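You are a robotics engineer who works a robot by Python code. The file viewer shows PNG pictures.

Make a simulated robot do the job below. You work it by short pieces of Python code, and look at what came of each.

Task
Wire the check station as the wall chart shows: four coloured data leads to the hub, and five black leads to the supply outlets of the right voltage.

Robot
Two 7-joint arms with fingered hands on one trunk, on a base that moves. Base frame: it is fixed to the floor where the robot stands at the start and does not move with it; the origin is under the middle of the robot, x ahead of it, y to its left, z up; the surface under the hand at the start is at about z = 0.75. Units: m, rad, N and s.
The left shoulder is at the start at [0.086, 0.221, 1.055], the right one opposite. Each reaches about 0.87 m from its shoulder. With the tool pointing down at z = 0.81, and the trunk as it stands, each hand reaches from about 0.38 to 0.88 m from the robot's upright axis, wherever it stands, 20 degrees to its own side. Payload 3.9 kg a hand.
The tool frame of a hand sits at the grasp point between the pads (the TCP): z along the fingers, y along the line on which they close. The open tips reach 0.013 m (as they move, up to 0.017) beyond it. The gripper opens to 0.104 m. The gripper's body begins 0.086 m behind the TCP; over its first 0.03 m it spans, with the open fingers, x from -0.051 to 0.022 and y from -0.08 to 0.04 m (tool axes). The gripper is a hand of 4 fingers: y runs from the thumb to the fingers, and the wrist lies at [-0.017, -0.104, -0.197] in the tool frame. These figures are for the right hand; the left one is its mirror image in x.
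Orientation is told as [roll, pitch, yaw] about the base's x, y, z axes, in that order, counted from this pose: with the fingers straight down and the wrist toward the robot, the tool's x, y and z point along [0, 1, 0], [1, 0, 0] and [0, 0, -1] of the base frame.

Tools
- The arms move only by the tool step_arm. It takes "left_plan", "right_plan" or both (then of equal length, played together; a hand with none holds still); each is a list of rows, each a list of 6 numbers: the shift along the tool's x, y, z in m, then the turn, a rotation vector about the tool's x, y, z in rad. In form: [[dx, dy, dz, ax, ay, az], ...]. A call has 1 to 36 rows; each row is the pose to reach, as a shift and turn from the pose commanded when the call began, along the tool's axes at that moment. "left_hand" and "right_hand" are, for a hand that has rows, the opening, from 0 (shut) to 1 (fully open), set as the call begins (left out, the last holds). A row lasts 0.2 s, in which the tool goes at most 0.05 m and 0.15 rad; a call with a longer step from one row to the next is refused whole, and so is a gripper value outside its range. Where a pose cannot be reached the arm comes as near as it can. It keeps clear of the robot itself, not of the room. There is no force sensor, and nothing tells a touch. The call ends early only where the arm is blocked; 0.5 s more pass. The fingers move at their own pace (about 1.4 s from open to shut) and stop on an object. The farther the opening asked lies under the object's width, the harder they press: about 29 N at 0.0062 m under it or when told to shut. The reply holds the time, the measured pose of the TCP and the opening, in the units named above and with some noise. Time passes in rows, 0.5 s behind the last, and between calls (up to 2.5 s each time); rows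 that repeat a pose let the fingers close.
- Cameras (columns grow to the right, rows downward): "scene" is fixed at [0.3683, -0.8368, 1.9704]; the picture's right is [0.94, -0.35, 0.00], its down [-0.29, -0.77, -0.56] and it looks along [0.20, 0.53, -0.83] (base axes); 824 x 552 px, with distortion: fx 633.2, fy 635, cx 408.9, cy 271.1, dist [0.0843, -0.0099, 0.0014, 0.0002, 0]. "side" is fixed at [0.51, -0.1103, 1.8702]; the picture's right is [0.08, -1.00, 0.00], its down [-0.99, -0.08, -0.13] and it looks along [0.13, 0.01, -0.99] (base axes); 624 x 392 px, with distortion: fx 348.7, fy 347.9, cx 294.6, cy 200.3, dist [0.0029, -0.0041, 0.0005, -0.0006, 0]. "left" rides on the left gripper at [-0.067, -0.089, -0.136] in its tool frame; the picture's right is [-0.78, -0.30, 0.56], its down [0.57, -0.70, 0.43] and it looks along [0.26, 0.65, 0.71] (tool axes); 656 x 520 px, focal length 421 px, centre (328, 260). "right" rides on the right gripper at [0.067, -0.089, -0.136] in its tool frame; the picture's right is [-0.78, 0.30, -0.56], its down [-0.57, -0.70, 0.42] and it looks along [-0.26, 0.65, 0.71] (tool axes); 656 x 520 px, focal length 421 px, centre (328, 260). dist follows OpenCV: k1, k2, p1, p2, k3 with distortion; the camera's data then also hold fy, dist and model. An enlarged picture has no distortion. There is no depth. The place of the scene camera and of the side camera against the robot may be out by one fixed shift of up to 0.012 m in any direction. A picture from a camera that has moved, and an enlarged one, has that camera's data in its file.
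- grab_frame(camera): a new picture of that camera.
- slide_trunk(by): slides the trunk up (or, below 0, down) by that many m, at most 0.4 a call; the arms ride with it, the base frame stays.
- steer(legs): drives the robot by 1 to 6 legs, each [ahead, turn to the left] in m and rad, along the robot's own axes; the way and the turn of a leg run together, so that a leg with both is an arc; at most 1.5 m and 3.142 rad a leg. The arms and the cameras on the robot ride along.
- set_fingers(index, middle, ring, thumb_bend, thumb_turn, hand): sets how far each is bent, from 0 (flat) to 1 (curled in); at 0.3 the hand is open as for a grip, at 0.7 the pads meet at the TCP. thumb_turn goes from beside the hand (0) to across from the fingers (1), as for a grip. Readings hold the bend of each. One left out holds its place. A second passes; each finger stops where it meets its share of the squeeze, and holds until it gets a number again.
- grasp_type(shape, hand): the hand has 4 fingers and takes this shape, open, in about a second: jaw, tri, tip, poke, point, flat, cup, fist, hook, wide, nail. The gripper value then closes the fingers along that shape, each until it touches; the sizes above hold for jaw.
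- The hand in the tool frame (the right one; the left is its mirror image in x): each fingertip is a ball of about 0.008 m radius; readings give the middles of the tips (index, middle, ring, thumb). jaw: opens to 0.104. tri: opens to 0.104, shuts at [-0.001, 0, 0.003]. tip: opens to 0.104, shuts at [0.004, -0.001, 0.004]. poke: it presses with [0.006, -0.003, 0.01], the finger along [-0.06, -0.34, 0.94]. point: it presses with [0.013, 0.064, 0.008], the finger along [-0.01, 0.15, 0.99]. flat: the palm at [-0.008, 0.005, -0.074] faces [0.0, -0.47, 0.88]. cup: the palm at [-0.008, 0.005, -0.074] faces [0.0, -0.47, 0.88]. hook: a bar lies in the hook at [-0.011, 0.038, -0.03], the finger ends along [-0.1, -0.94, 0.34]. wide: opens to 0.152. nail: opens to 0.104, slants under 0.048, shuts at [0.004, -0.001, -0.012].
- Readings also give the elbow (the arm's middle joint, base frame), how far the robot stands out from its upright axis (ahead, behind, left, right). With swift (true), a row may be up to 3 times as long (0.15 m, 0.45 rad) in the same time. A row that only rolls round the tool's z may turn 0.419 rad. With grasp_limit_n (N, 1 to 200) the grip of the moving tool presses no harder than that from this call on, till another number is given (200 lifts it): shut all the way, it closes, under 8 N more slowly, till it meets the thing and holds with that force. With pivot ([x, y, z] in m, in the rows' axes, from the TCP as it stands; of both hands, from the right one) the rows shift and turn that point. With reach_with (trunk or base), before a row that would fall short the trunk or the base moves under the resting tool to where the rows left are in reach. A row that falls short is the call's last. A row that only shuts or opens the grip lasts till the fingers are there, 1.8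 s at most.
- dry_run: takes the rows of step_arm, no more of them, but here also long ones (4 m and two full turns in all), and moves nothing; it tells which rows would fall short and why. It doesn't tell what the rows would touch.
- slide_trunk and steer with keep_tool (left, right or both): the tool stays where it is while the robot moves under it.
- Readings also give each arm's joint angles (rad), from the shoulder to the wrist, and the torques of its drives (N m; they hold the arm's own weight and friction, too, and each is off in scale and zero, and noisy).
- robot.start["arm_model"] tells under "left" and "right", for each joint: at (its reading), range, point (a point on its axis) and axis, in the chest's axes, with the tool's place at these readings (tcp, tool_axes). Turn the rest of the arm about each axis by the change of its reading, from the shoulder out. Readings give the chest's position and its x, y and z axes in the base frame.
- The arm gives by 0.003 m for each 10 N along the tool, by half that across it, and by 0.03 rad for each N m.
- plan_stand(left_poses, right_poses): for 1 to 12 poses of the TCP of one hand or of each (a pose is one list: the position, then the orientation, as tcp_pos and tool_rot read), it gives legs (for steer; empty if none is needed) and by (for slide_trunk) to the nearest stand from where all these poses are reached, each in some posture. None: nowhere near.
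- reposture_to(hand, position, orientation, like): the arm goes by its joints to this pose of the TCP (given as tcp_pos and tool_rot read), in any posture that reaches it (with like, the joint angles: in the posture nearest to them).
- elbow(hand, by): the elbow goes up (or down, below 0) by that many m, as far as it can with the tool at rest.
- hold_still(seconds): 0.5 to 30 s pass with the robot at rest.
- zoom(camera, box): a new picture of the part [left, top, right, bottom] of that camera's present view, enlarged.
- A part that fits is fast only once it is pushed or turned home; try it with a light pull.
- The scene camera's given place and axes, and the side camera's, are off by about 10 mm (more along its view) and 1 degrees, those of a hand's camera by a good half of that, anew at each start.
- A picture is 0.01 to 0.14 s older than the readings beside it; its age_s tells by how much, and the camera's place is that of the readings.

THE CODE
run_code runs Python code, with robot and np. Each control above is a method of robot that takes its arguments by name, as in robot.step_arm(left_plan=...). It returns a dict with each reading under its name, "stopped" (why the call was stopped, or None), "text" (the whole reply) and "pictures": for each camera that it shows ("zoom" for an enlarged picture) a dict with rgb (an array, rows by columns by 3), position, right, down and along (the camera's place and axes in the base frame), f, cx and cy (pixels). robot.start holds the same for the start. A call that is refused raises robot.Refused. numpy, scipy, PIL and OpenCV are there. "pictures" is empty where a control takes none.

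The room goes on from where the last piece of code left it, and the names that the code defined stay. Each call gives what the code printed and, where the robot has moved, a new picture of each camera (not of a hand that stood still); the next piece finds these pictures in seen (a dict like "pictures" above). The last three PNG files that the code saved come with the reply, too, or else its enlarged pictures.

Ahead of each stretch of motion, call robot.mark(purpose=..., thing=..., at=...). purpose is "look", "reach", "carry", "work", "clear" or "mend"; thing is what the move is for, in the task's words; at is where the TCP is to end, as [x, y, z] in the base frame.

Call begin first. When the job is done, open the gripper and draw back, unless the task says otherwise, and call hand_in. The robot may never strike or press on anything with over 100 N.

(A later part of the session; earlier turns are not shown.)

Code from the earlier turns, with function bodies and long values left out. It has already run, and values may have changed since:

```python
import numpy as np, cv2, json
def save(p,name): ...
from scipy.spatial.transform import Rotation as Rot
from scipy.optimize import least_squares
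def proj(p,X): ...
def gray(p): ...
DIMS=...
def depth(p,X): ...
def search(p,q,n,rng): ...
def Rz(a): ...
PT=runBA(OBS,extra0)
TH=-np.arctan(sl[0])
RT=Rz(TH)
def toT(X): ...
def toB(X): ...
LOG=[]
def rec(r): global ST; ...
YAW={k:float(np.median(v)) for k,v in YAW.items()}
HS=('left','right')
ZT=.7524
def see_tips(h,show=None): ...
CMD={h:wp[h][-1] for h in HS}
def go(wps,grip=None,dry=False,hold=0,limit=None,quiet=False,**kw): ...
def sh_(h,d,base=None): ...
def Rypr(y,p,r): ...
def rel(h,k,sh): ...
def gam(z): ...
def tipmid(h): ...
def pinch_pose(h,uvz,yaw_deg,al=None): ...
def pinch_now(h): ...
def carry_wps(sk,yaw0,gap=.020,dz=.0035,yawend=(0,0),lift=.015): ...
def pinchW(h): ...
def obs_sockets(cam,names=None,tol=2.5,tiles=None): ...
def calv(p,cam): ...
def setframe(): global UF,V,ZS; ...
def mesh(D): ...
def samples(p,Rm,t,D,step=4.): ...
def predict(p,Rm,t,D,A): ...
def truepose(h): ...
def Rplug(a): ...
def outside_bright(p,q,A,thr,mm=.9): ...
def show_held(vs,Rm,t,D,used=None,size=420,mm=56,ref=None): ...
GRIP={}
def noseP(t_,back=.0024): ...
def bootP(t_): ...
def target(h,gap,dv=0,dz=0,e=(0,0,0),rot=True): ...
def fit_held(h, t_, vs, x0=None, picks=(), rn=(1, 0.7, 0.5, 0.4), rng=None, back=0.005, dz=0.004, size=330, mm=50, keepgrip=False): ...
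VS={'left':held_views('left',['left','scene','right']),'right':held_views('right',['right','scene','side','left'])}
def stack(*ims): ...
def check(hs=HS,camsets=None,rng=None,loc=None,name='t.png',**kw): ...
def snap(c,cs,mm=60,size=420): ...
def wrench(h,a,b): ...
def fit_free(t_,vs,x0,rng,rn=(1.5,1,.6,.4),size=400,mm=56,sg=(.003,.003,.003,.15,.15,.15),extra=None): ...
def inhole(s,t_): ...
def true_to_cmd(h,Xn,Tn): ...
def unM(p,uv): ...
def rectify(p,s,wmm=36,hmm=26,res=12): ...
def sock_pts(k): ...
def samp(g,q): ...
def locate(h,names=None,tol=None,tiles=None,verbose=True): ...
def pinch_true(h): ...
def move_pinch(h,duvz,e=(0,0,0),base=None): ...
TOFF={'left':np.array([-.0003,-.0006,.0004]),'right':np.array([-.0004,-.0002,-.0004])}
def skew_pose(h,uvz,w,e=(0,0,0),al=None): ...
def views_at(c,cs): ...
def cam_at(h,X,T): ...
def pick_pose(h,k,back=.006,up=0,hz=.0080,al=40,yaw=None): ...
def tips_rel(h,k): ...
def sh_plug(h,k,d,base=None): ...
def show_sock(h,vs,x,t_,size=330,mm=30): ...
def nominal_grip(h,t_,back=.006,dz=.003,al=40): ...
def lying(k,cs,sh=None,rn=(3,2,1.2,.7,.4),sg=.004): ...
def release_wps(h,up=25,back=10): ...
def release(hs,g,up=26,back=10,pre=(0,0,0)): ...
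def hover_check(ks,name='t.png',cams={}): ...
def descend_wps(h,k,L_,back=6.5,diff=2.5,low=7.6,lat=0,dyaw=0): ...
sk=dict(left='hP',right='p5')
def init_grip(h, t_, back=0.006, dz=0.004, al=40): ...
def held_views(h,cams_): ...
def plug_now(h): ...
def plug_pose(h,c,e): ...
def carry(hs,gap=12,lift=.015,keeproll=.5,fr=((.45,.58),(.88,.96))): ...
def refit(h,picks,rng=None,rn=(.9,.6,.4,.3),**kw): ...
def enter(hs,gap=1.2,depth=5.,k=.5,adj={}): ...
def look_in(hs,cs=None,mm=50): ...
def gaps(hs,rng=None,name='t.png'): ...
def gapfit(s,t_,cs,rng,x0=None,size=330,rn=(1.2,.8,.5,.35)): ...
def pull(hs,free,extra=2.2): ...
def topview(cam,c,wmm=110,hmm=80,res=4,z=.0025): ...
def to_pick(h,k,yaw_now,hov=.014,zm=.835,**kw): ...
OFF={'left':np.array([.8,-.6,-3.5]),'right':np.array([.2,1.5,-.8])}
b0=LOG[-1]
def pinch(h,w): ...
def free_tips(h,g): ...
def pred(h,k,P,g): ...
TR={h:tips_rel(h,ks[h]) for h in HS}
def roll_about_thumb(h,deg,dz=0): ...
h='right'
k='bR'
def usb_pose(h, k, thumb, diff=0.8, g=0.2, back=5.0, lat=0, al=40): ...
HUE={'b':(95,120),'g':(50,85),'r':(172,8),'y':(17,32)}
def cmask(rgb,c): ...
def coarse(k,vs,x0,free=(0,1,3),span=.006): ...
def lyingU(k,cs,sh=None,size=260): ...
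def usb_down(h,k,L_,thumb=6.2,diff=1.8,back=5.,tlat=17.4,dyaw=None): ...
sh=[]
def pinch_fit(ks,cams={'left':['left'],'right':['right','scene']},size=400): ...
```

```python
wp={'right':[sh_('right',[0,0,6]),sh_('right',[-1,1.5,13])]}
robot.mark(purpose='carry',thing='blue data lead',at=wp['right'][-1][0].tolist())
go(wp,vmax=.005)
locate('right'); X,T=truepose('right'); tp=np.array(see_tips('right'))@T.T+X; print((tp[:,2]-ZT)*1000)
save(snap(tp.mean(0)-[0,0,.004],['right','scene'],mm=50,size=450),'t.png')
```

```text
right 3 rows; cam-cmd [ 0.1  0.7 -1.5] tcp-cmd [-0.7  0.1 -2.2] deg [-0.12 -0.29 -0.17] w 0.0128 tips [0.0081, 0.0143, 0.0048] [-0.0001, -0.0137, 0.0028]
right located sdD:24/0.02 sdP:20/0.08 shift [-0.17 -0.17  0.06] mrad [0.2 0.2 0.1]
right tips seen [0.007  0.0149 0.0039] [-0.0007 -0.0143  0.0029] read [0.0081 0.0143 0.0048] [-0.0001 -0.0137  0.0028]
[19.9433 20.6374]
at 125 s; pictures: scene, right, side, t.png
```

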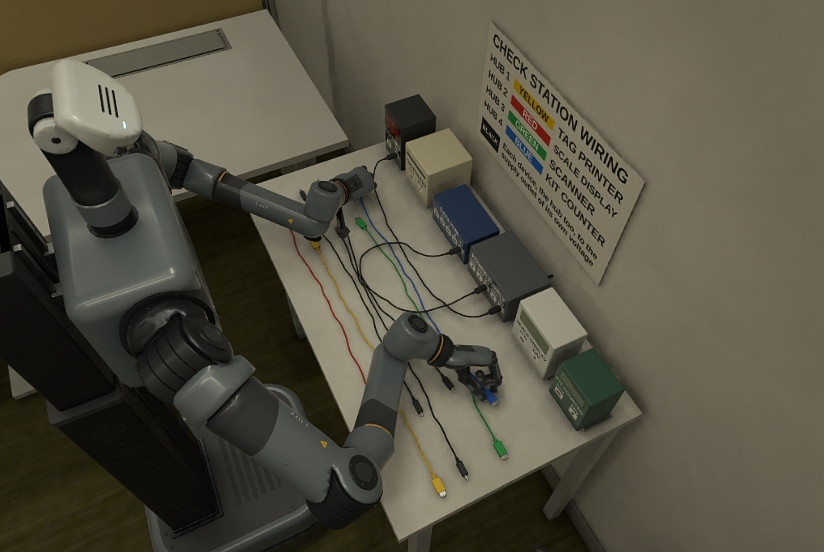

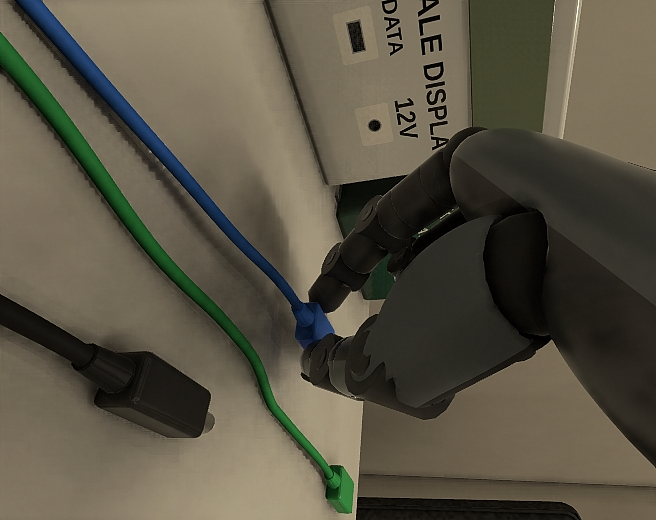

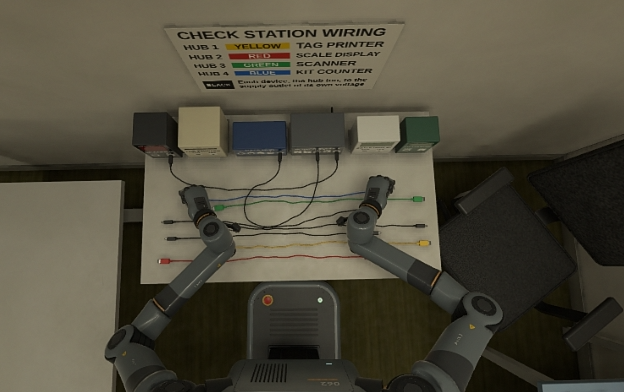

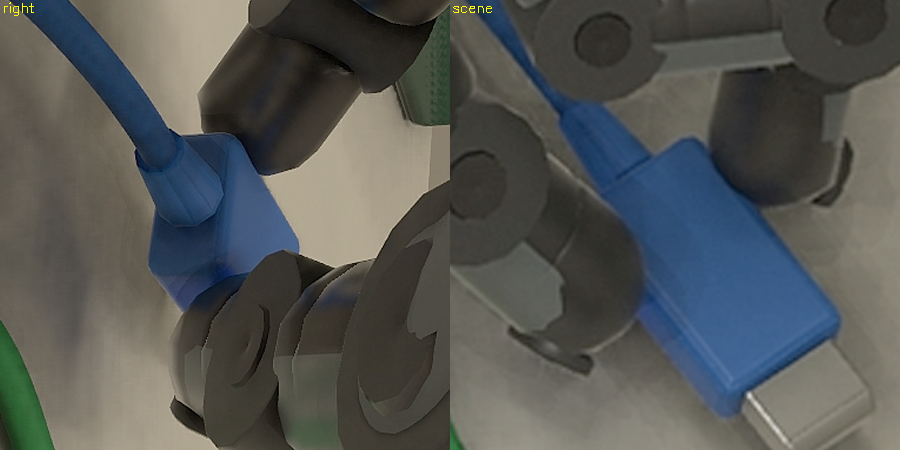

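```python
COLD={'b':np.array([-.75,-.1,.85]),'g':np.array([-.6,.8,-.2]),'r':np.array([.82,-.41,-.41]),'y':np.array([.55,.25,-.8])}
def chroma(p,col):
    key='_ch'+col
    if key not in p:
        f=cv2.GaussianBlur(p['rgb'].astype(np.float32),(0,0),.9); f=f*np.array([.93,1.,1.17],np.float32); m=f.mean(2,keepdims=True)
        p[key]=(((f-m)@(COLD[col]/np.linalg.norm(COLD[col])).astype(np.float32))/(m[...,0]+12)).astype(np.float32)
    return p[key]
def rm_(im,pts): return cv2.remap(im,pts[...,0].astype(np.float32),pts[...,1].astype(np.float32),cv2.INTER_LINEAR,borderMode=cv2.BORDER_REPLICATE)
def fitU(vs,x0,col,prior,balls=(),rn=(2,1.4,.9,.6,.4),nose=('scene','side','o'),own=None):
    D=DIMS['U']; Pm=np.vstack(mesh(D)); x=np.array(x0,float); used={}
    for rm in rn:
        data=[]
        for vi,p in enumerate(vs):
            Rm,t=Rplug(x[3:]),x[:3]; sc=p['f']/depth(p,t)[0]/1000
            A,_=samples(p,Rm,t,D,step=max(2.,sc*.7))
            if len(A['s'])==0: continue
            q=predict(p,Rm,t,D,A); n=A['n']; C=chroma(p,col); R_=max(rm*sc,2.); ts=np.arange(-R_-1,R_+1.01,.5)
            v=rm_(C,q[:,None]+n[:,None]*ts[None,:,None]); g=v[:,:-2]-v[:,2:]; tt=ts[1:-1]
            i=np.clip((g*np.exp(-.5*(tt/R_)**2)).argmax(1),1,len(tt)-2); kk=np.arange(len(q)); a,b,c=g[kk,i-1],g[kk,i],g[kk,i+1]
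            tg=q+n*(tt[i]+.5*np.clip(.5*(a-c)/np.minimum(a-2*b+c,-1e-6),-1,1))[:,None]; e=max(.6*sc,2.5)
            ci=rm_(C,(tg-n*e)[None])[0]; co=rm_(C,(tg+n*e)[None])[0]; G=cv2.GaussianBlur(gray(p),(0,0),1); go_=np.minimum(rm_(G,(tg+n*e*1.3)[None])[0],rm_(G,(tg+n*e*2.4)[None])[0])
            w=((ci>.3)&(co<.62*ci)&(A['pi']!=1)&(i>1)&(i<len(tt)-2)).astype(float)
            s=A['s'][:,None]; Wp=(Pm[A['a']]*(1-s)+Pm[A['b']]*s); Px=Wp[:,0]; Wp=Wp@Rm.T+t
            if p['_cam']==own: w*=(Px<-.0115)|(go_>55)
            else: w*=(go_>62)|(Px>.006)
            isn=A['pi']==1
            if p['_cam']!=own and isn.any():
                tn,st=search(p,q,n,min(R_,.8*sc+1)); tg[isn]=tn[isn]; w[isn]=(np.clip(st/.5,0,1)*.6*(rm<1))[isn]
            o=p['position']
            for B in balls:
                d=Wp-o; L=np.linalg.norm(d,axis=1); d/=L[:,None]; tb=np.minimum((B-o)@d.T,L); w*=np.linalg.norm(o+d*tb[:,None]-B,axis=1)>.0088
            data.append((p,A,tg,w,sc)); used[vi]=q[w>.1]
        def res(x):
            Rm=Rplug(x[3:]); return np.hstack([w*((predict(p,Rm,x[:3],D,A)-tg)*A['n']).sum(1)/np.sqrt(sc*3) for p,A,tg,w,sc in data]+[prior(x)])
        sol=least_squares(res,x,loss='cauchy',f_scale=max(.15,rm*.25),x_scale='jac'); x=sol.x
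    return x,used
def heldU(h,col,cams,size=330,x0=None,rn=(2,1.4,.9,.6,.4),fresh=False,vs=None):
    X,T=truepose(h); tp=(np.array(ST[h+'_fingertips'])[[0,3]]+TOFF[h])@T.T+X; mid=tp.mean(0); ax=(tp[0]-tp[1])*(1 if h=='right' else -1); ax/=np.linalg.norm(ax); a=toT(ax)
    if x0 is None:
        if h in GRIP and not fresh: x0=np.hstack([X+T@GRIP[h][1],Rot.from_matrix(RT.T@T@GRIP[h][0]).as_euler('ZYX')])
        else: e=[np.arctan2(-a[0],a[1]),0,np.arcsin(a[2])]; x0=np.hstack([mid+Rplug(e)@[.006,0,-.0048],e])
    if vs is None: vs=views_at(x0[:3].copy(),cams)
    VS[h]=vs
    def prior(x):
        Rm=Rplug(x[3:]); l=Rm.T@(mid-x[:3]); b=Rm.T@ax
        return np.array([(l[0]+.006)/.004,l[1]/.001,(l[2]-.0045)/.003,b[0]/.1,b[2]/.12,(x[4]-x0[4])/.2])*.2
    x,used=fitU(vs,x0,col,prior,balls=list(tp)+[t-T[:,2]*.008 for t in tp],rn=rn,own=h); Rm=Rplug(x[3:]); D=DIMS['U']
    GRIP[h]=(T.T@Rm,T.T@(x[:3]-X),'U'); tip=toT(x[:3]+Rm@[D['L']/2+D['nl'],0,0])
    print(h,'nose-socket',np.round((tip-toT(PT[sk[h]]))*1000,2),'ypr',np.round(np.degrees(x[3:]),1),'tips in plug',np.round((tp-x[:3])@Rm*1000,1).tolist(),'n',[len(u) for u in used.values()])
    return x,show_held(vs,Rm,x[:3],D,used,size=size,mm=50)
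sk=dict(left='h4',right='kcD')
locate('left')
xl,i1=heldU('left','b',['left'],fresh=True,size=400); xr,i2=heldU('right','b',['right','scene'],fresh=True,size=400)
save(np.hstack([i1,i2]),'t.png')
```

```text
left located scP:32/0.05 prD:24/0.02 prP:20/0.09 shift [-0.09  0.85 -0.04] mrad [-0.7 -0.1 -0.2]
left nose-socket [-135.3   291.99  -27.34] ypr [85.  -1.1 -0.5] tips in plug [[-7.2, -13.1, 5.2], [-6.2, 16.2, 7.3]] n [47]
right nose-socket [-116.78   38.92  -25.59] ypr [-81.7   0.6   0.8] tips in plug [[-6.6, 14.9, 4.0], [-7.1, -14.3, 6.4]] n [46, 73]
at 125 s; pictures: t.png
```

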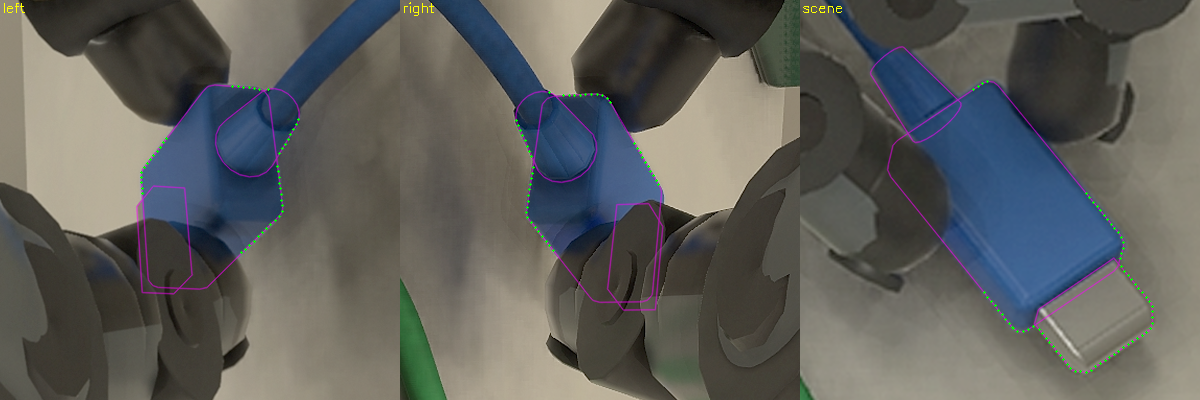

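```python
wp={}
for h in HS:
    c,e=plug_now(h); s=1 if h=='left' else -1; e1=np.array([s*85,e[1],e[2]*.5])
    wp[h]=[plug_pose(h,[c[0]-.035,c[1]-s*.002,ZT+.05],(e+e1)/2),plug_pose(h,[.57,c[1]-s*.003,ZT+.068],e1),plug_pose(h,[.505,c[1]-s*.004,ZT+.070],e1)]
robot.mark(purpose='carry',thing='blue data lead, out from under the black loop',at=wp['left'][-1][0].tolist())
go(wp,vmax=.025)
z=robot.zoom(camera='side',box=[110,60,510,310])['pictures']['zoom']['rgb']; save(cv2.resize(z,None,fx=1.6,fy=1.6,interpolation=cv2.INTER_CUBIC),'t.png')
```

```text
left 9 rows; cam-cmd [-0.1 -0.7 -2.9] tcp-cmd [ 0.1 -1.3 -4. ] deg [-0.07 -0.35 -0.1 ] w 0.0 tips [-0.0074, 0.0038, 0.0043] [0.0007, -0.0052, 0.0022]
right 9 rows; cam-cmd [ 1.1 -0.7 -1.8] tcp-cmd [ 0.3 -2.3 -1.1] deg [ 0.09 -0.63  0.33] w 0.0119 tips [0.0081, 0.0143, 0.0048] [-0.0019, -0.0145, 0.0028]
at 127 s; pictures: scene, right, left, side, t.png
```

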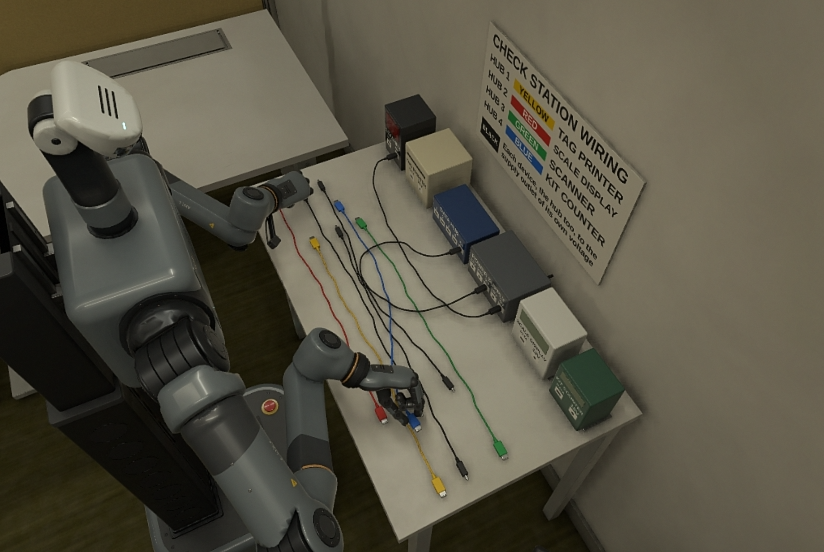

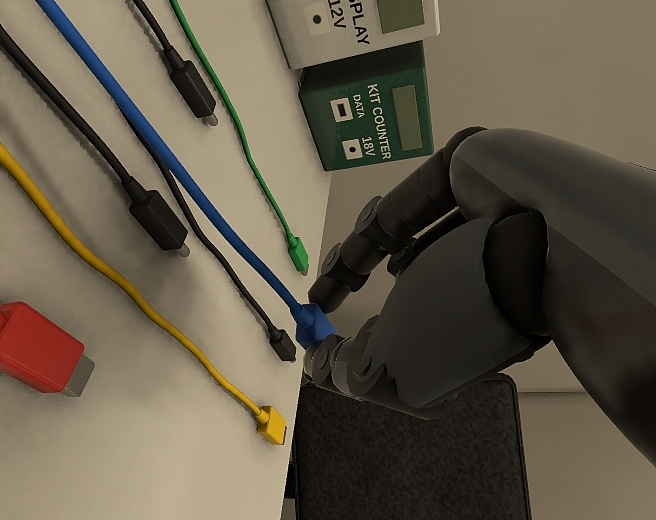

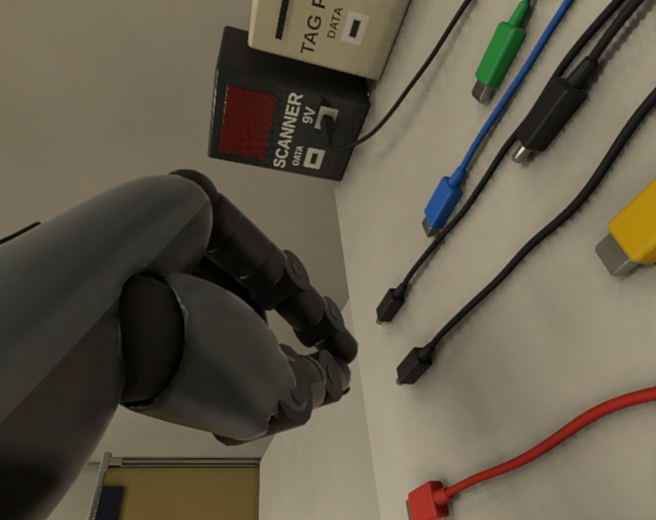

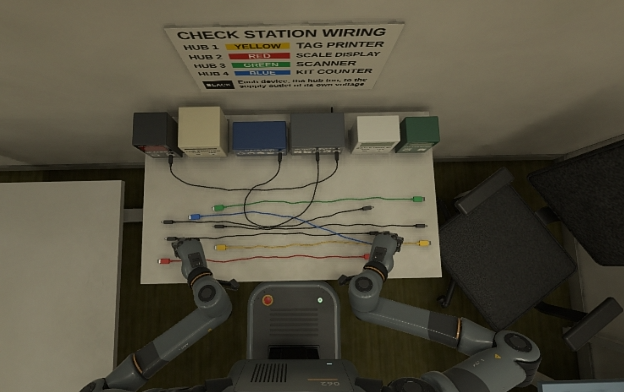

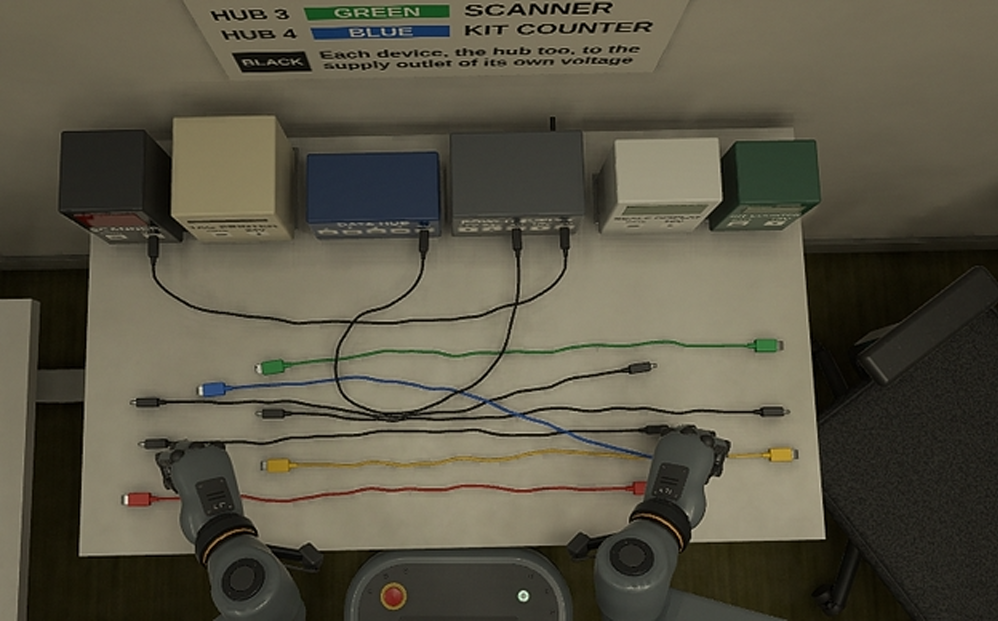

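```python
for h in HS: locate(h)
PT['bL']=toB([.603,.157,ZT+.00435]); YAW['bL']=TH+np.radians(90)
def lyingU(k,cs,sh=None,size=260,span=.006,roll=.003,rn=(1.5,1,.7,.4)):
    D=DIMS['U']; c=PT[k].copy(); c[2]=ZT+D['H']/2; vs=views_at(c,cs); x0=np.hstack([c,YAW[k]-TH,0,0])
    if span: x0=coarse(k,vs,x0,span=span)
    sg=np.array([.002,.002,.0003 if roll<.01 else .001,.08,roll,roll])
    x,used=fitU(vs,x0,k[0],lambda x:(x-x0)/sg*.2,rn=rn,own=None)
    print(k,np.round(toT(x[:3]),4),'shift',np.round(toT(x[:3]-c)*1000,1),'ypr',np.round(np.degrees(x[3:]),1),'n',[len(u) for u in used.values()]); PT[k]=x[:3].copy(); YAW[k]=TH+x[3]
    if sh is not None: sh.append(show_held(vs,Rplug(x[3:]),x[:3],D,used,size=size,mm=56))
sh=[]; lyingU('bL',['left','scene','side'],sh,400,span=.016,roll=.1)
xr,i2=heldU('right','b',['right','scene'],size=400)
save(stack(sh[0],np.hstack([i2,topview('side',PT['bL'],wmm=100,hmm=100)])),'t.png')
```

```text
left located scD:80/0.07 scP:37/0.09 prD:24/0.04 shift [-0.23  0.48 -0.26] mrad [-1.1 -0.3 -0.5]
right located sdP:20/0.11 kcD:80/0.03 kcP:76/0.05 shift [-0.15 -0.38  0.16] mrad [ 0.7 -0.4 -0.1]
bL [0.6044 0.1522 0.7553] shift [ 1.4 -4.8 -0. ] ypr [93.5  0.3 -0.3] n [99, 103, 104]
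right nose-socket [-293.5    41.61   30.52] ypr [-84.3  -2.7  -2. ] tips in plug [[-6.1, 15.3, 4.4], [-5.4, -15.2, 6.1]] n [52, 103]
at 127 s; pictures: t.png
```

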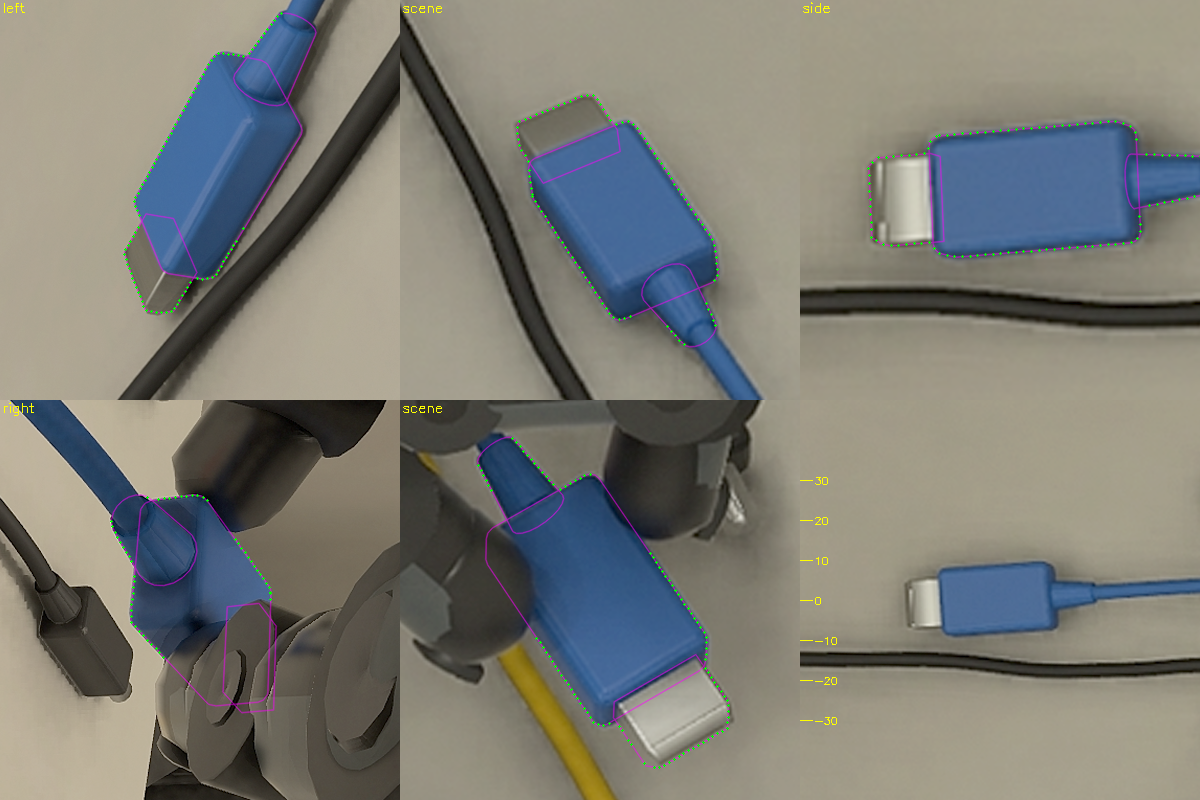

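```python
sh=[]; lying('k5R',['right','scene'],sh); lying('k5L',['left','scene'],sh); lying('k4L',['left','scene','side'],sh)
save(stack(np.hstack(sh[:2]),sh[2]),'t.png')
print(OFF, {h:np.round(toT(truepose(h)[0]-CMD[h][0])*1000,1) for h in HS})
```

```text
k5R [ 0.5399 -0.4199  0.7562] shift [ 0.1 -0.2 -0.4] yaw -89.8
k5L [0.5363 0.2257 0.7559] shift [ 0.3  0.8 -0.7] yaw 89.8
k4L [0.5717 0.0754 0.7556] shift [ 0.1  0.3 -1. ] yaw 88.8
{'left': array([ 0.3, -0.6, -3. ]), 'right': array([ 0.3,  0.3, -0.4])} {'left': array([-0.5, -0.2, -3.2]), 'right': array([ 1.1, -1.1, -1.7])}
at 127 s; pictures: t.png
```

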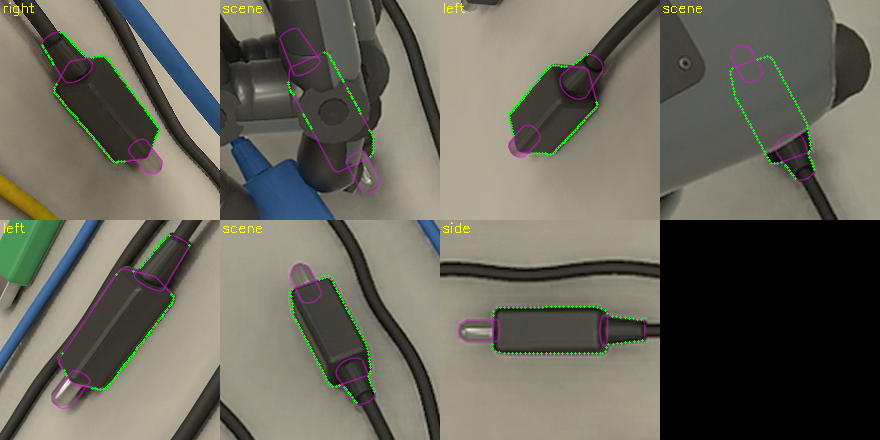

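```python
def on_rest(h,r,up=0,ahead=4.):
    c=PT[r]+Rz(YAW[r])@[ahead/1000,0,0]; c[2]=ZT+.0112+.00435+up/1000
    return plug_pose(h,toT(c),[np.degrees(YAW[r]-TH),0,0])
OFF['left']=np.array([0,-.3,-3.1]); OFF['right']=np.array([.7,0,-1.])
Pl=usb_pose('left','bL',19,diff=1.6,g=.22,back=7,lat=-2.5); print(pred('left','bL',Pl,.22))
wp={'left':[sh_('left',[-35,8,32],Pl),sh_('left',[0,0,8],Pl),Pl],'right':[sh_('right',[-14,-14,22],on_rest('right','k5R',4)),on_rest('right','k5R',10),on_rest('right','k5R',4)]}
robot.mark(purpose='mend',thing='blue data lead: pick the fallen plug up again; rest the other on a black plug for a deeper grip',at=Pl[0].tolist())
go(wp,grip={'left':.22},vmax=.02)
for h in HS: locate(h)
sh=[]; lyingU('bL',['left'],sh,330,span=0); TR['left']=tips_rel('left','bL')
xr,i2=heldU('right','b',['right','scene']); print('on rest',np.round((xr[:3]-PT['k5R'])@Rz(YAW['k5R'])*1000,1),(xr[2]-ZT)*1000-15.55)
save(np.hstack([sh[0],i2]),'t.png')
```

```text
[[-5.9, -21.9, 20.6], [-8.1, 16.9, 19.0]]
left 9 rows; cam-cmd [ 0.6 -0.2 -3.2] tcp-cmd [-0.6 -0.5 -5.3] deg [-0.36  0.11  0.02] w 0.0249 tips [-0.0083, 0.0192, 0.0045] [0.0001, -0.0199, 0.0018]
right 9 rows; cam-cmd [ 0.5  1.1 -0.2] tcp-cmd [ 0.3 -0.2 -0.6] deg [-0.07 -0.28  0.31] w 0.0119 tips [0.0081, 0.0143, 0.0048] [-0.0018, -0.0142, 0.0023]
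left located scD:54/0.05 scP:38/0.10 prD:24/0.05 shift [-0.52  0.5  -0.33] mrad [-0.1 -0.2 -0.5]
right located sdP:20/0.11 kcD:80/0.03 kcP:76/0.05 shift [-0.26 -1.04 -0.27] mrad [-0.5 -0.1  0.1]
bL [0.6048 0.1535 0.7551] shift [ 0.3  1.3 -0.2] ypr [93.8 -0.  -0. ] n [57]
left tips seen [-0.0081  0.0193  0.0044] [-0.0009 -0.0201  0.0024] read [-0.0083  0.0192  0.0045] [ 0.0001 -0.0199  0.0018]
left tips (fwd,left,height) [[-5.4, -22.7, 20.1], [-10.1, 17.1, 19.3]] mid [-7.7 -2.8 19.7] true-cmd [ 0.1  0.3 -3.5]
right nose-socket [-260.58   82.83  -20.94] ypr [-88.3   1.2   2.3] tips in plug [[-6.5, 15.2, 4.2], [-6.8, -14.9, 7.4]] n [45, 65]
on rest [ 4.5 -0.1 14.4] 4.032588407186186
at 129 s; pictures: scene, right, left, side, t.png
```

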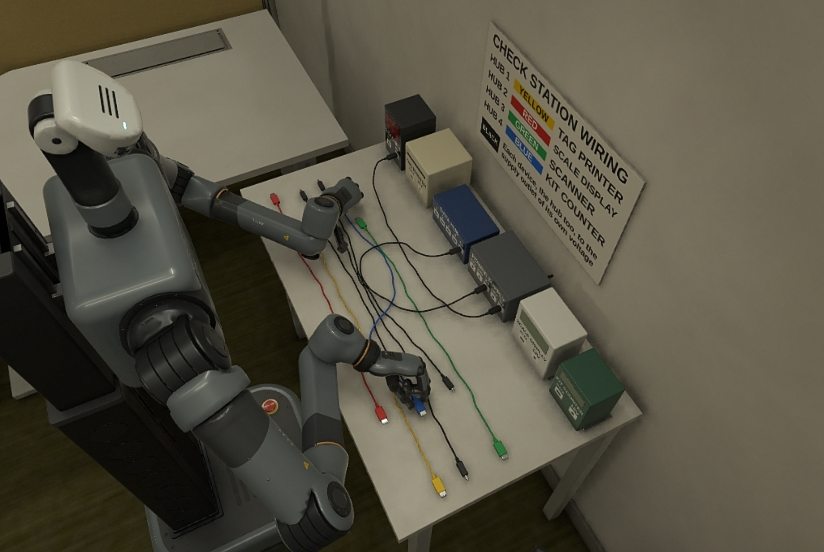

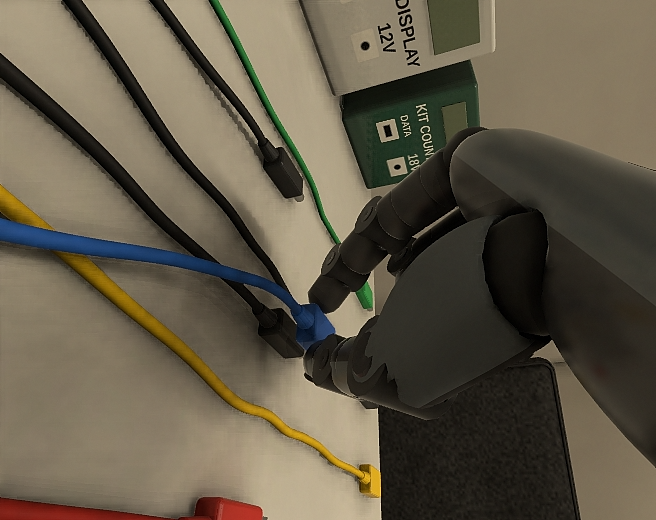

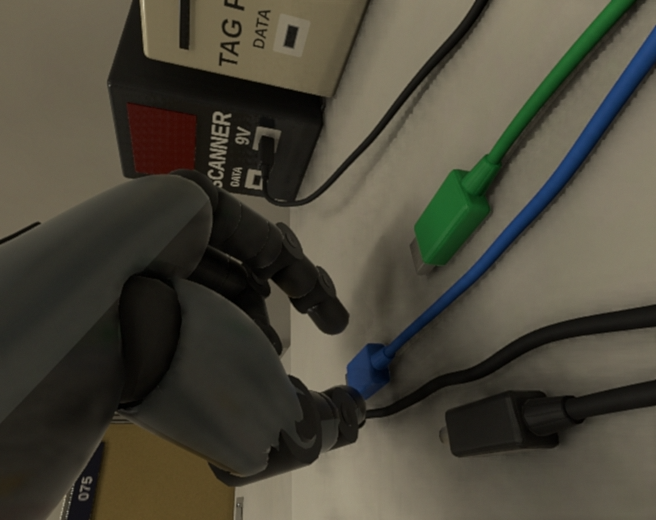

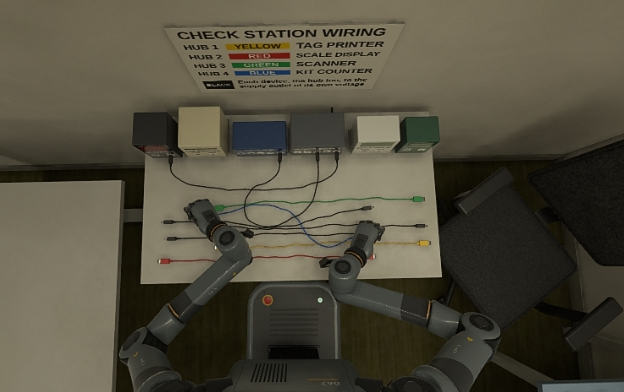

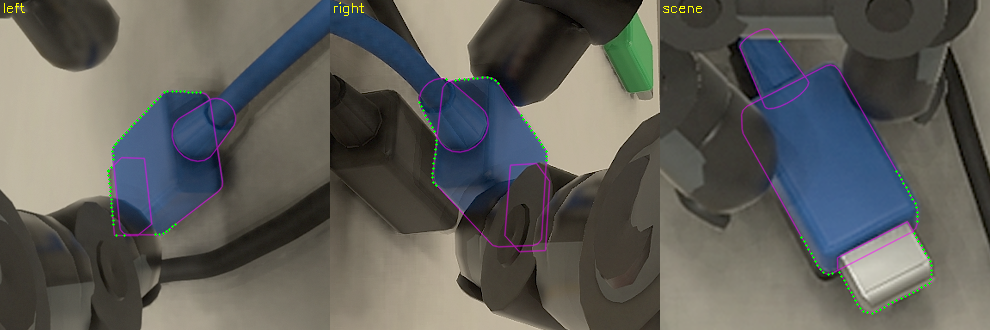

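```python
h='left';k='bL'; L_=TR[h]
base=usb_down(h,k,L_,thumb=14,diff=1.6,back=5,tlat=16.5)[1]
b0=LOG[-1]
go({'left':[base,sh_plug(h,k,[0,-15,0],base)],'right':[sh_('right',[0,0,-3]),sh_('right',[0,0,-5.5])]},vmax=.007)
for h in HS: locate(h)
PT['bL']=PT['bL']+toB([.012,0,0])
sh=[]; lyingU('bL',['left'],sh,330,span=.006); TR['left']=tips_rel('left','bL')
xr,i2=heldU('right','b',['right','scene']); print('on rest',np.round((xr[:3]-PT['k5R'])@Rz(YAW['k5R'])*1000,1),(xr[2]-ZT)*1000-15.55,wrench('right',b0,LOG[-1])[0])
save(np.hstack([sh[0],i2]),'t.png')
```

```text
left dyaw -4.4 roll -1.2 move [ 4.3 -0.6 -5.3]
left 4 rows; cam-cmd [-1.8 -1.5 -3. ] tcp-cmd [-0.9 -1.3 -4.6] deg [-0.3   0.16  0.32] w 0.0249 tips [-0.0083, 0.0192, 0.0045] [0.0001, -0.0199, 0.0018]
right 4 rows; cam-cmd [-0.6  1.4  0.3] tcp-cmd [0.4 1.1 1.4] deg [ 0.02 -0.36  0.14] w 0.0126 tips [0.0081, 0.0143, 0.0048] [-0.0008, -0.013, 0.0028]
left located scD:22/0.08 scP:42/0.06 prD:24/0.03 shift [ 0.21  0.97 -0.47] mrad [-0.5 -0.  -0.4]
right located sdP:20/0.18 kcD:80/0.06 kcP:76/0.08 shift [ 0.69 -0.53 -0.06] mrad [ 0.1 -0.3 -0.6]
bL [0.6165 0.1539 0.7554] shift [-0.2  0.4  0. ] ypr [93.4  0.  -0. ] n [45]
left tips seen [-0.0081  0.0193  0.0044] [-0.0007 -0.0198  0.0021] read [-0.0083  0.0192  0.0045] [ 0.0001 -0.0199  0.0018]
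left tips (fwd,left,height) [[-4.3, -25.0, 15.7], [-6.4, 14.8, 14.5]] mid [-5.3 -5.1 15.1] true-cmd [-1.7 -0.5 -3.5]
right nose-socket [-261.09   83.12  -24.27] ypr [-89.3  -1.   -0.3] tips in plug [[-7.0, 14.9, 4.5], [-7.0, -13.8, 5.6]] n [41, 65]
on rest [ 4.2 -0.2 10.2] -0.1780729115450832 [ 1.2876 -0.3912 -2.6044]
at 131 s; pictures: scene, right, left, side, t.png
```

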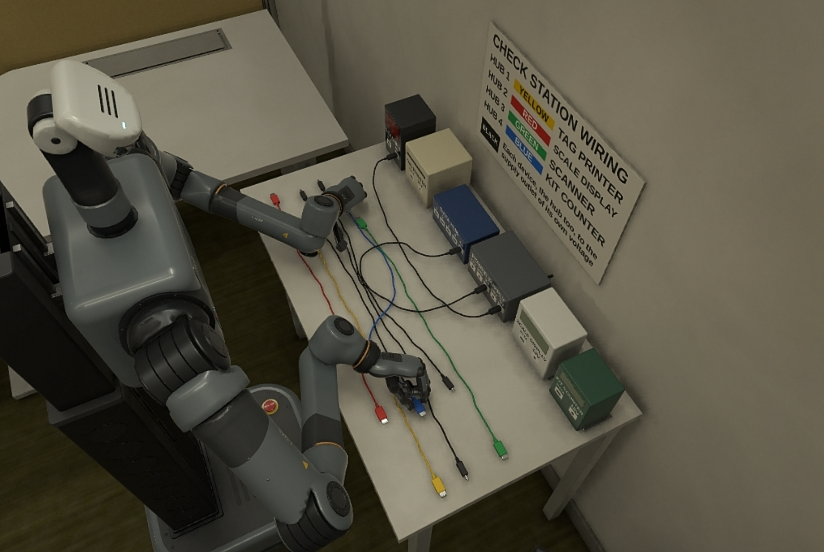

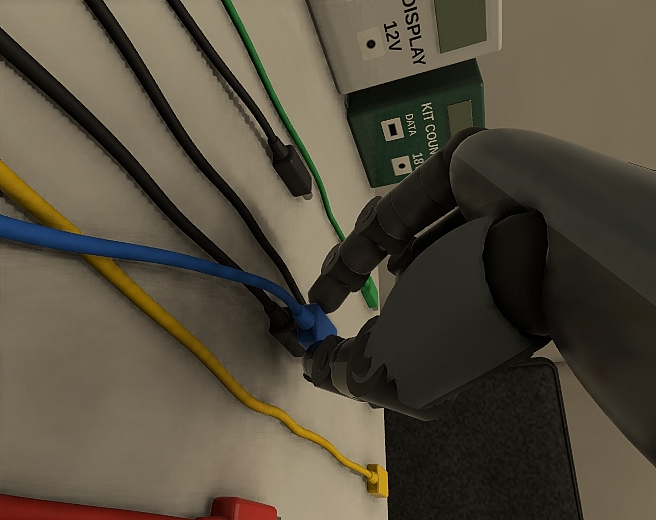

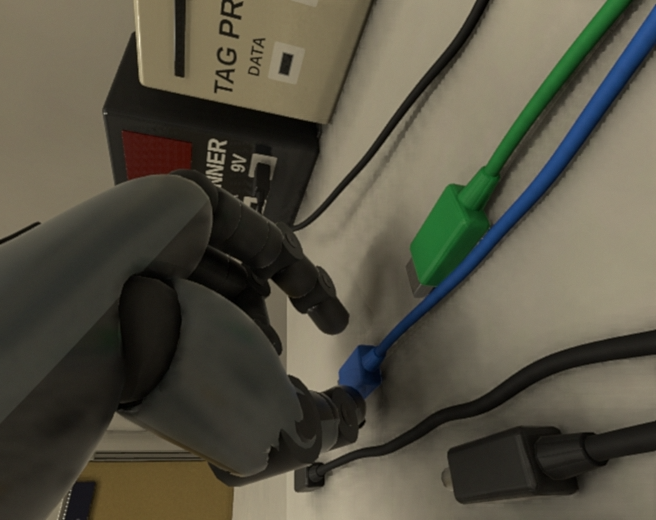

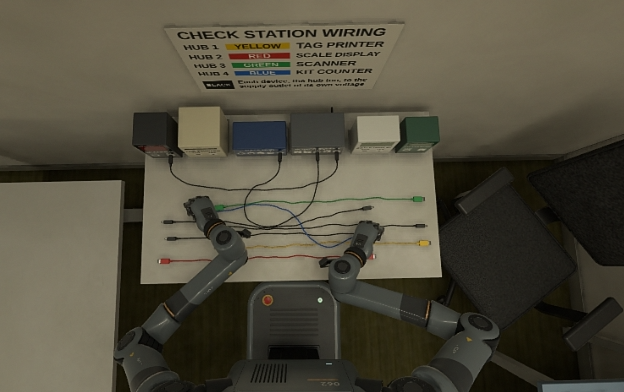

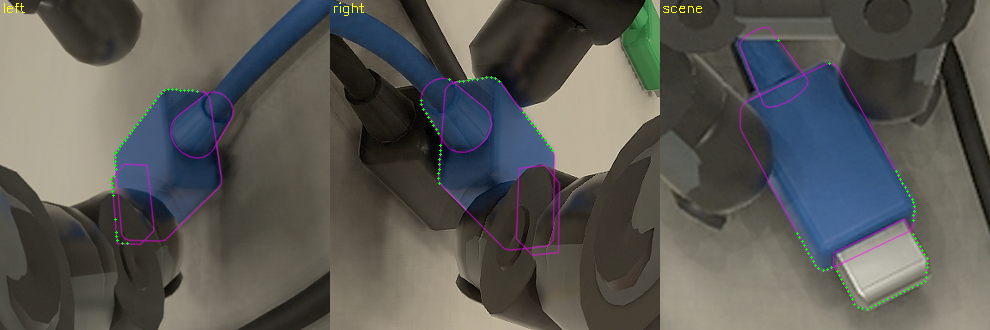

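```python
wl=usb_down('left','bL',TR['left'],thumb=6.2,diff=1.6,back=6,tlat=18.3)
wl[0]=sh_('left',[0,0,-1.5],wl[0])
go({'left':wl,'right':[sh_('right',[0,0,-1]),sh_('right',[0,0,-5.5])]},vmax=.005,limit=2,hold=1)
for h in HS: locate(h)
sh=[]; lyingU('bL',['left'],sh,330,span=0); TR['left']=tips_rel('left','bL'); print(wrench('left',b0,LOG[-1])[0])
X,T=truepose('right'); c=PT['k5R']+Rz(YAW['k5R'])@[.004,0,0]; c[2]=ZT+.01555
xr,i2=heldU('right','b',['right','scene'],x0=np.hstack([c,xr[3],0,0])); print('on rest',np.round((xr[:3]-PT['k5R'])@Rz(YAW['k5R'])*1000,1),(xr[2]-ZT)*1000-15.55,wrench('right',b0,LOG[-1])[0])
save(np.hstack([sh[0],i2]),'t.png')
```

```text
left dyaw -0.7 roll -0.6 move [-0.4  3.5 -8.3]
left 3 rows; cam-cmd [-1.6 -1.5  0.9] tcp-cmd [-0.4 -2.1 -0.3] deg [-0.21 -0.11  0.24] w 0.0224 tips [-0.0083, 0.0192, 0.0045] [0.0009, -0.0203, 0.0034]
right 3 rows; cam-cmd [-0.6  0.1 -1.2] tcp-cmd [ 0.3  0.5 -0.9] deg [ 0.02 -0.4   0.26] w 0.0113 tips [0.0082, 0.0135, 0.0041] [-0.0008, -0.0132, 0.0032]
left located scD:26/0.07 scP:43/0.06 prD:24/0.03 shift [ 0.89 -0.15 -0.39] mrad [ 0.5 -0.3  0.2]
right located sdP:20/0.09 kcD:80/0.05 kcP:72/0.06 shift [ 0.51 -0.4  -0.  ] mrad [-0.2  0.3 -0.3]
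bL [0.6171 0.1542 0.7555] shift [0.6 0.3 0.2] ypr [92.8 -0.  -0. ] n [52]
left tips seen [-0.0081  0.0193  0.0044] [ 0.0005 -0.0199  0.0034] read [-0.0083  0.0192  0.0045] [ 0.0009 -0.0203  0.0034]
left tips (fwd,left,height) [[-6.6, -21.9, 12.0], [-6.8, 18.1, 9.9]] mid [-6.7 -1.9 10.9] true-cmd [-0.7 -1.7  0.6]
[ 1.5827 -0.8908 -8.1476]
right nose-socket [-259.52   82.06  -24.6 ] ypr [-86.6  -0.6  -0.6] tips in plug [[-7.1, 13.8, -1.7], [-7.6, -14.4, -1.5]] n [35, 65]
on rest [ 5.3  0.3 10. ] -0.35396749891352464 [ 0.049   0.4174 -1.0019]
at 133 s; pictures: scene, right, left, side, t.png
```

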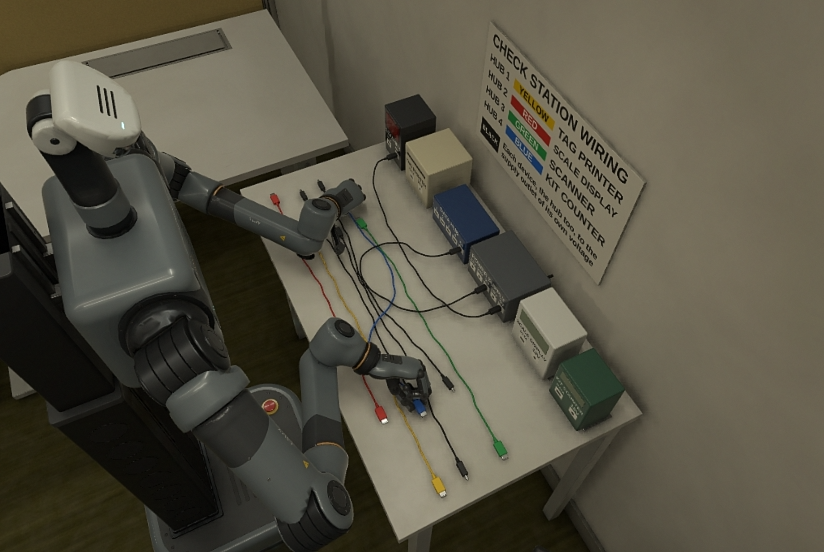

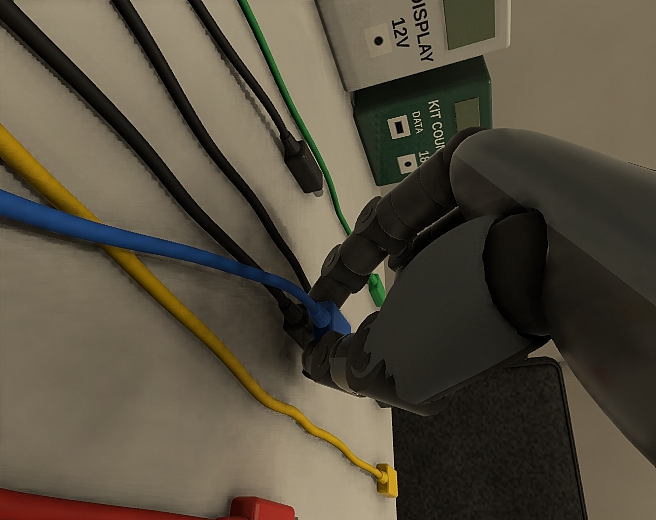

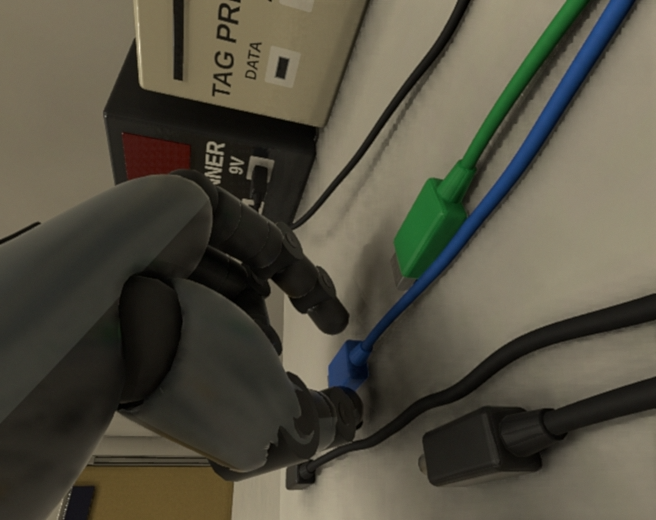

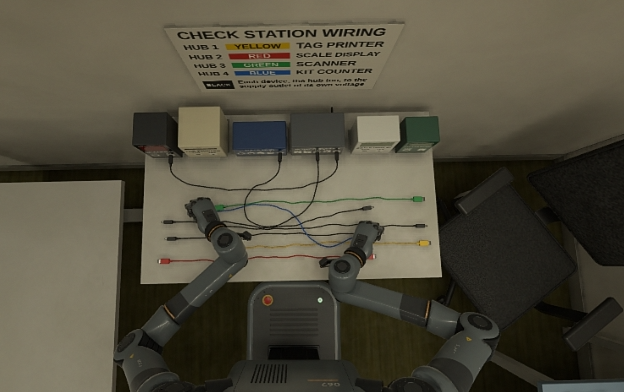

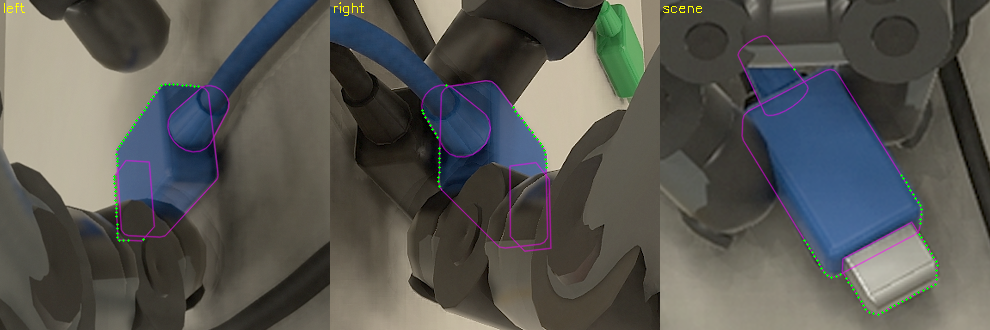

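```python
go({'left':[roll_about_thumb('left',3.4,2.6)],'right':[sh_('right',[0,0,1])]},vmax=.005,limit=22,hold=1)
locate('left'); TR['left']=tips_rel('left','bL'); print(wrench('left',b0,LOG[-1])[0])
if 8.6<TR['left'][0,2]<10.6 and TR['left'][1,2]<10.3:
    go({'left':[CMD['left']]},grip={'left':0},limit=5,hold=2)
for h in HS: locate(h)
TR['left']=tips_rel('left','bL'); print(wrench('left',b0,LOG[-1])[0])
xl,i1=heldU('left','b',['left'],fresh=True); xr,i2=heldU('right','b',['right','scene'])
save(np.hstack([i1,i2]),'t.png')
```

```text
left 2 rows; cam-cmd [ 0.4 -0.2  0.3] tcp-cmd [ 0.7  0.1 -0.3] deg [-0.04  0.22 -0.02] w 0.0237 tips [-0.0083, 0.0192, 0.0045] [-0.0005, -0.0199, 0.0028]
right 2 rows; cam-cmd [ 1.  -0.1 -2.3] tcp-cmd [ 0.7 -0.2 -1.8] deg [-0.05 -0.37  0.23] w 0.0121 tips [0.0078, 0.0123, 0.0035] [-0.0021, -0.0111, 0.0022]
left located scP:42/0.05 prD:24/0.05 shift [-0.02  0.1  -0.64] mrad [-0.2  0.1  0.3]
left tips seen [-0.0082  0.0193  0.0044] [-0.0016 -0.0209  0.0037] read [-0.0083  0.0192  0.0045] [-0.0005 -0.0199  0.0028]
left tips (fwd,left,height) [[-5.1, -23.1, 11.1], [-6.6, 17.6, 9.9]] mid [-5.8 -2.7 10.5] true-cmd [ 0.4 -0.1 -0.4]
[ 1.5764 -1.9724 -7.1484]
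left located scP:42/0.05 prD:24/0.05 shift [-0.02  0.1  -0.64] mrad [-0.2  0.1  0.3]
right located sdP:20/0.09 kcD:80/0.03 kcP:70/0.05 shift [ 0.07 -0.06  0.09] mrad [ 0.3 -0.2 -0.2]
left tips seen [-0.0082  0.0193  0.0044] [-0.0016 -0.0209  0.0037] read [-0.0083  0.0192  0.0045] [-0.0005 -0.0199  0.0028]
left tips (fwd,left,height) [[-5.1, -23.1, 11.1], [-6.6, 17.6, 9.9]] mid [-5.8 -2.7 10.5] true-cmd [ 0.4 -0.1 -0.4]
[ 1.5764 -1.9724 -7.1484]
left nose-socket [-184.27  273.85  -35.94] ypr [93.1 -0.4  0.5] tips in plug [[-7.8, -21.3, 6.6], [-8.7, 18.6, 6.9]] n [56]
right nose-socket [-256.11   82.61  -23.78] ypr [-82.   -0.6  -5. ] tips in plug [[-6.3, 12.9, -1.2], [-7.5, -12.5, -1.5]] n [28, 64]
at 134 s; pictures: scene, left, side, t.png
```

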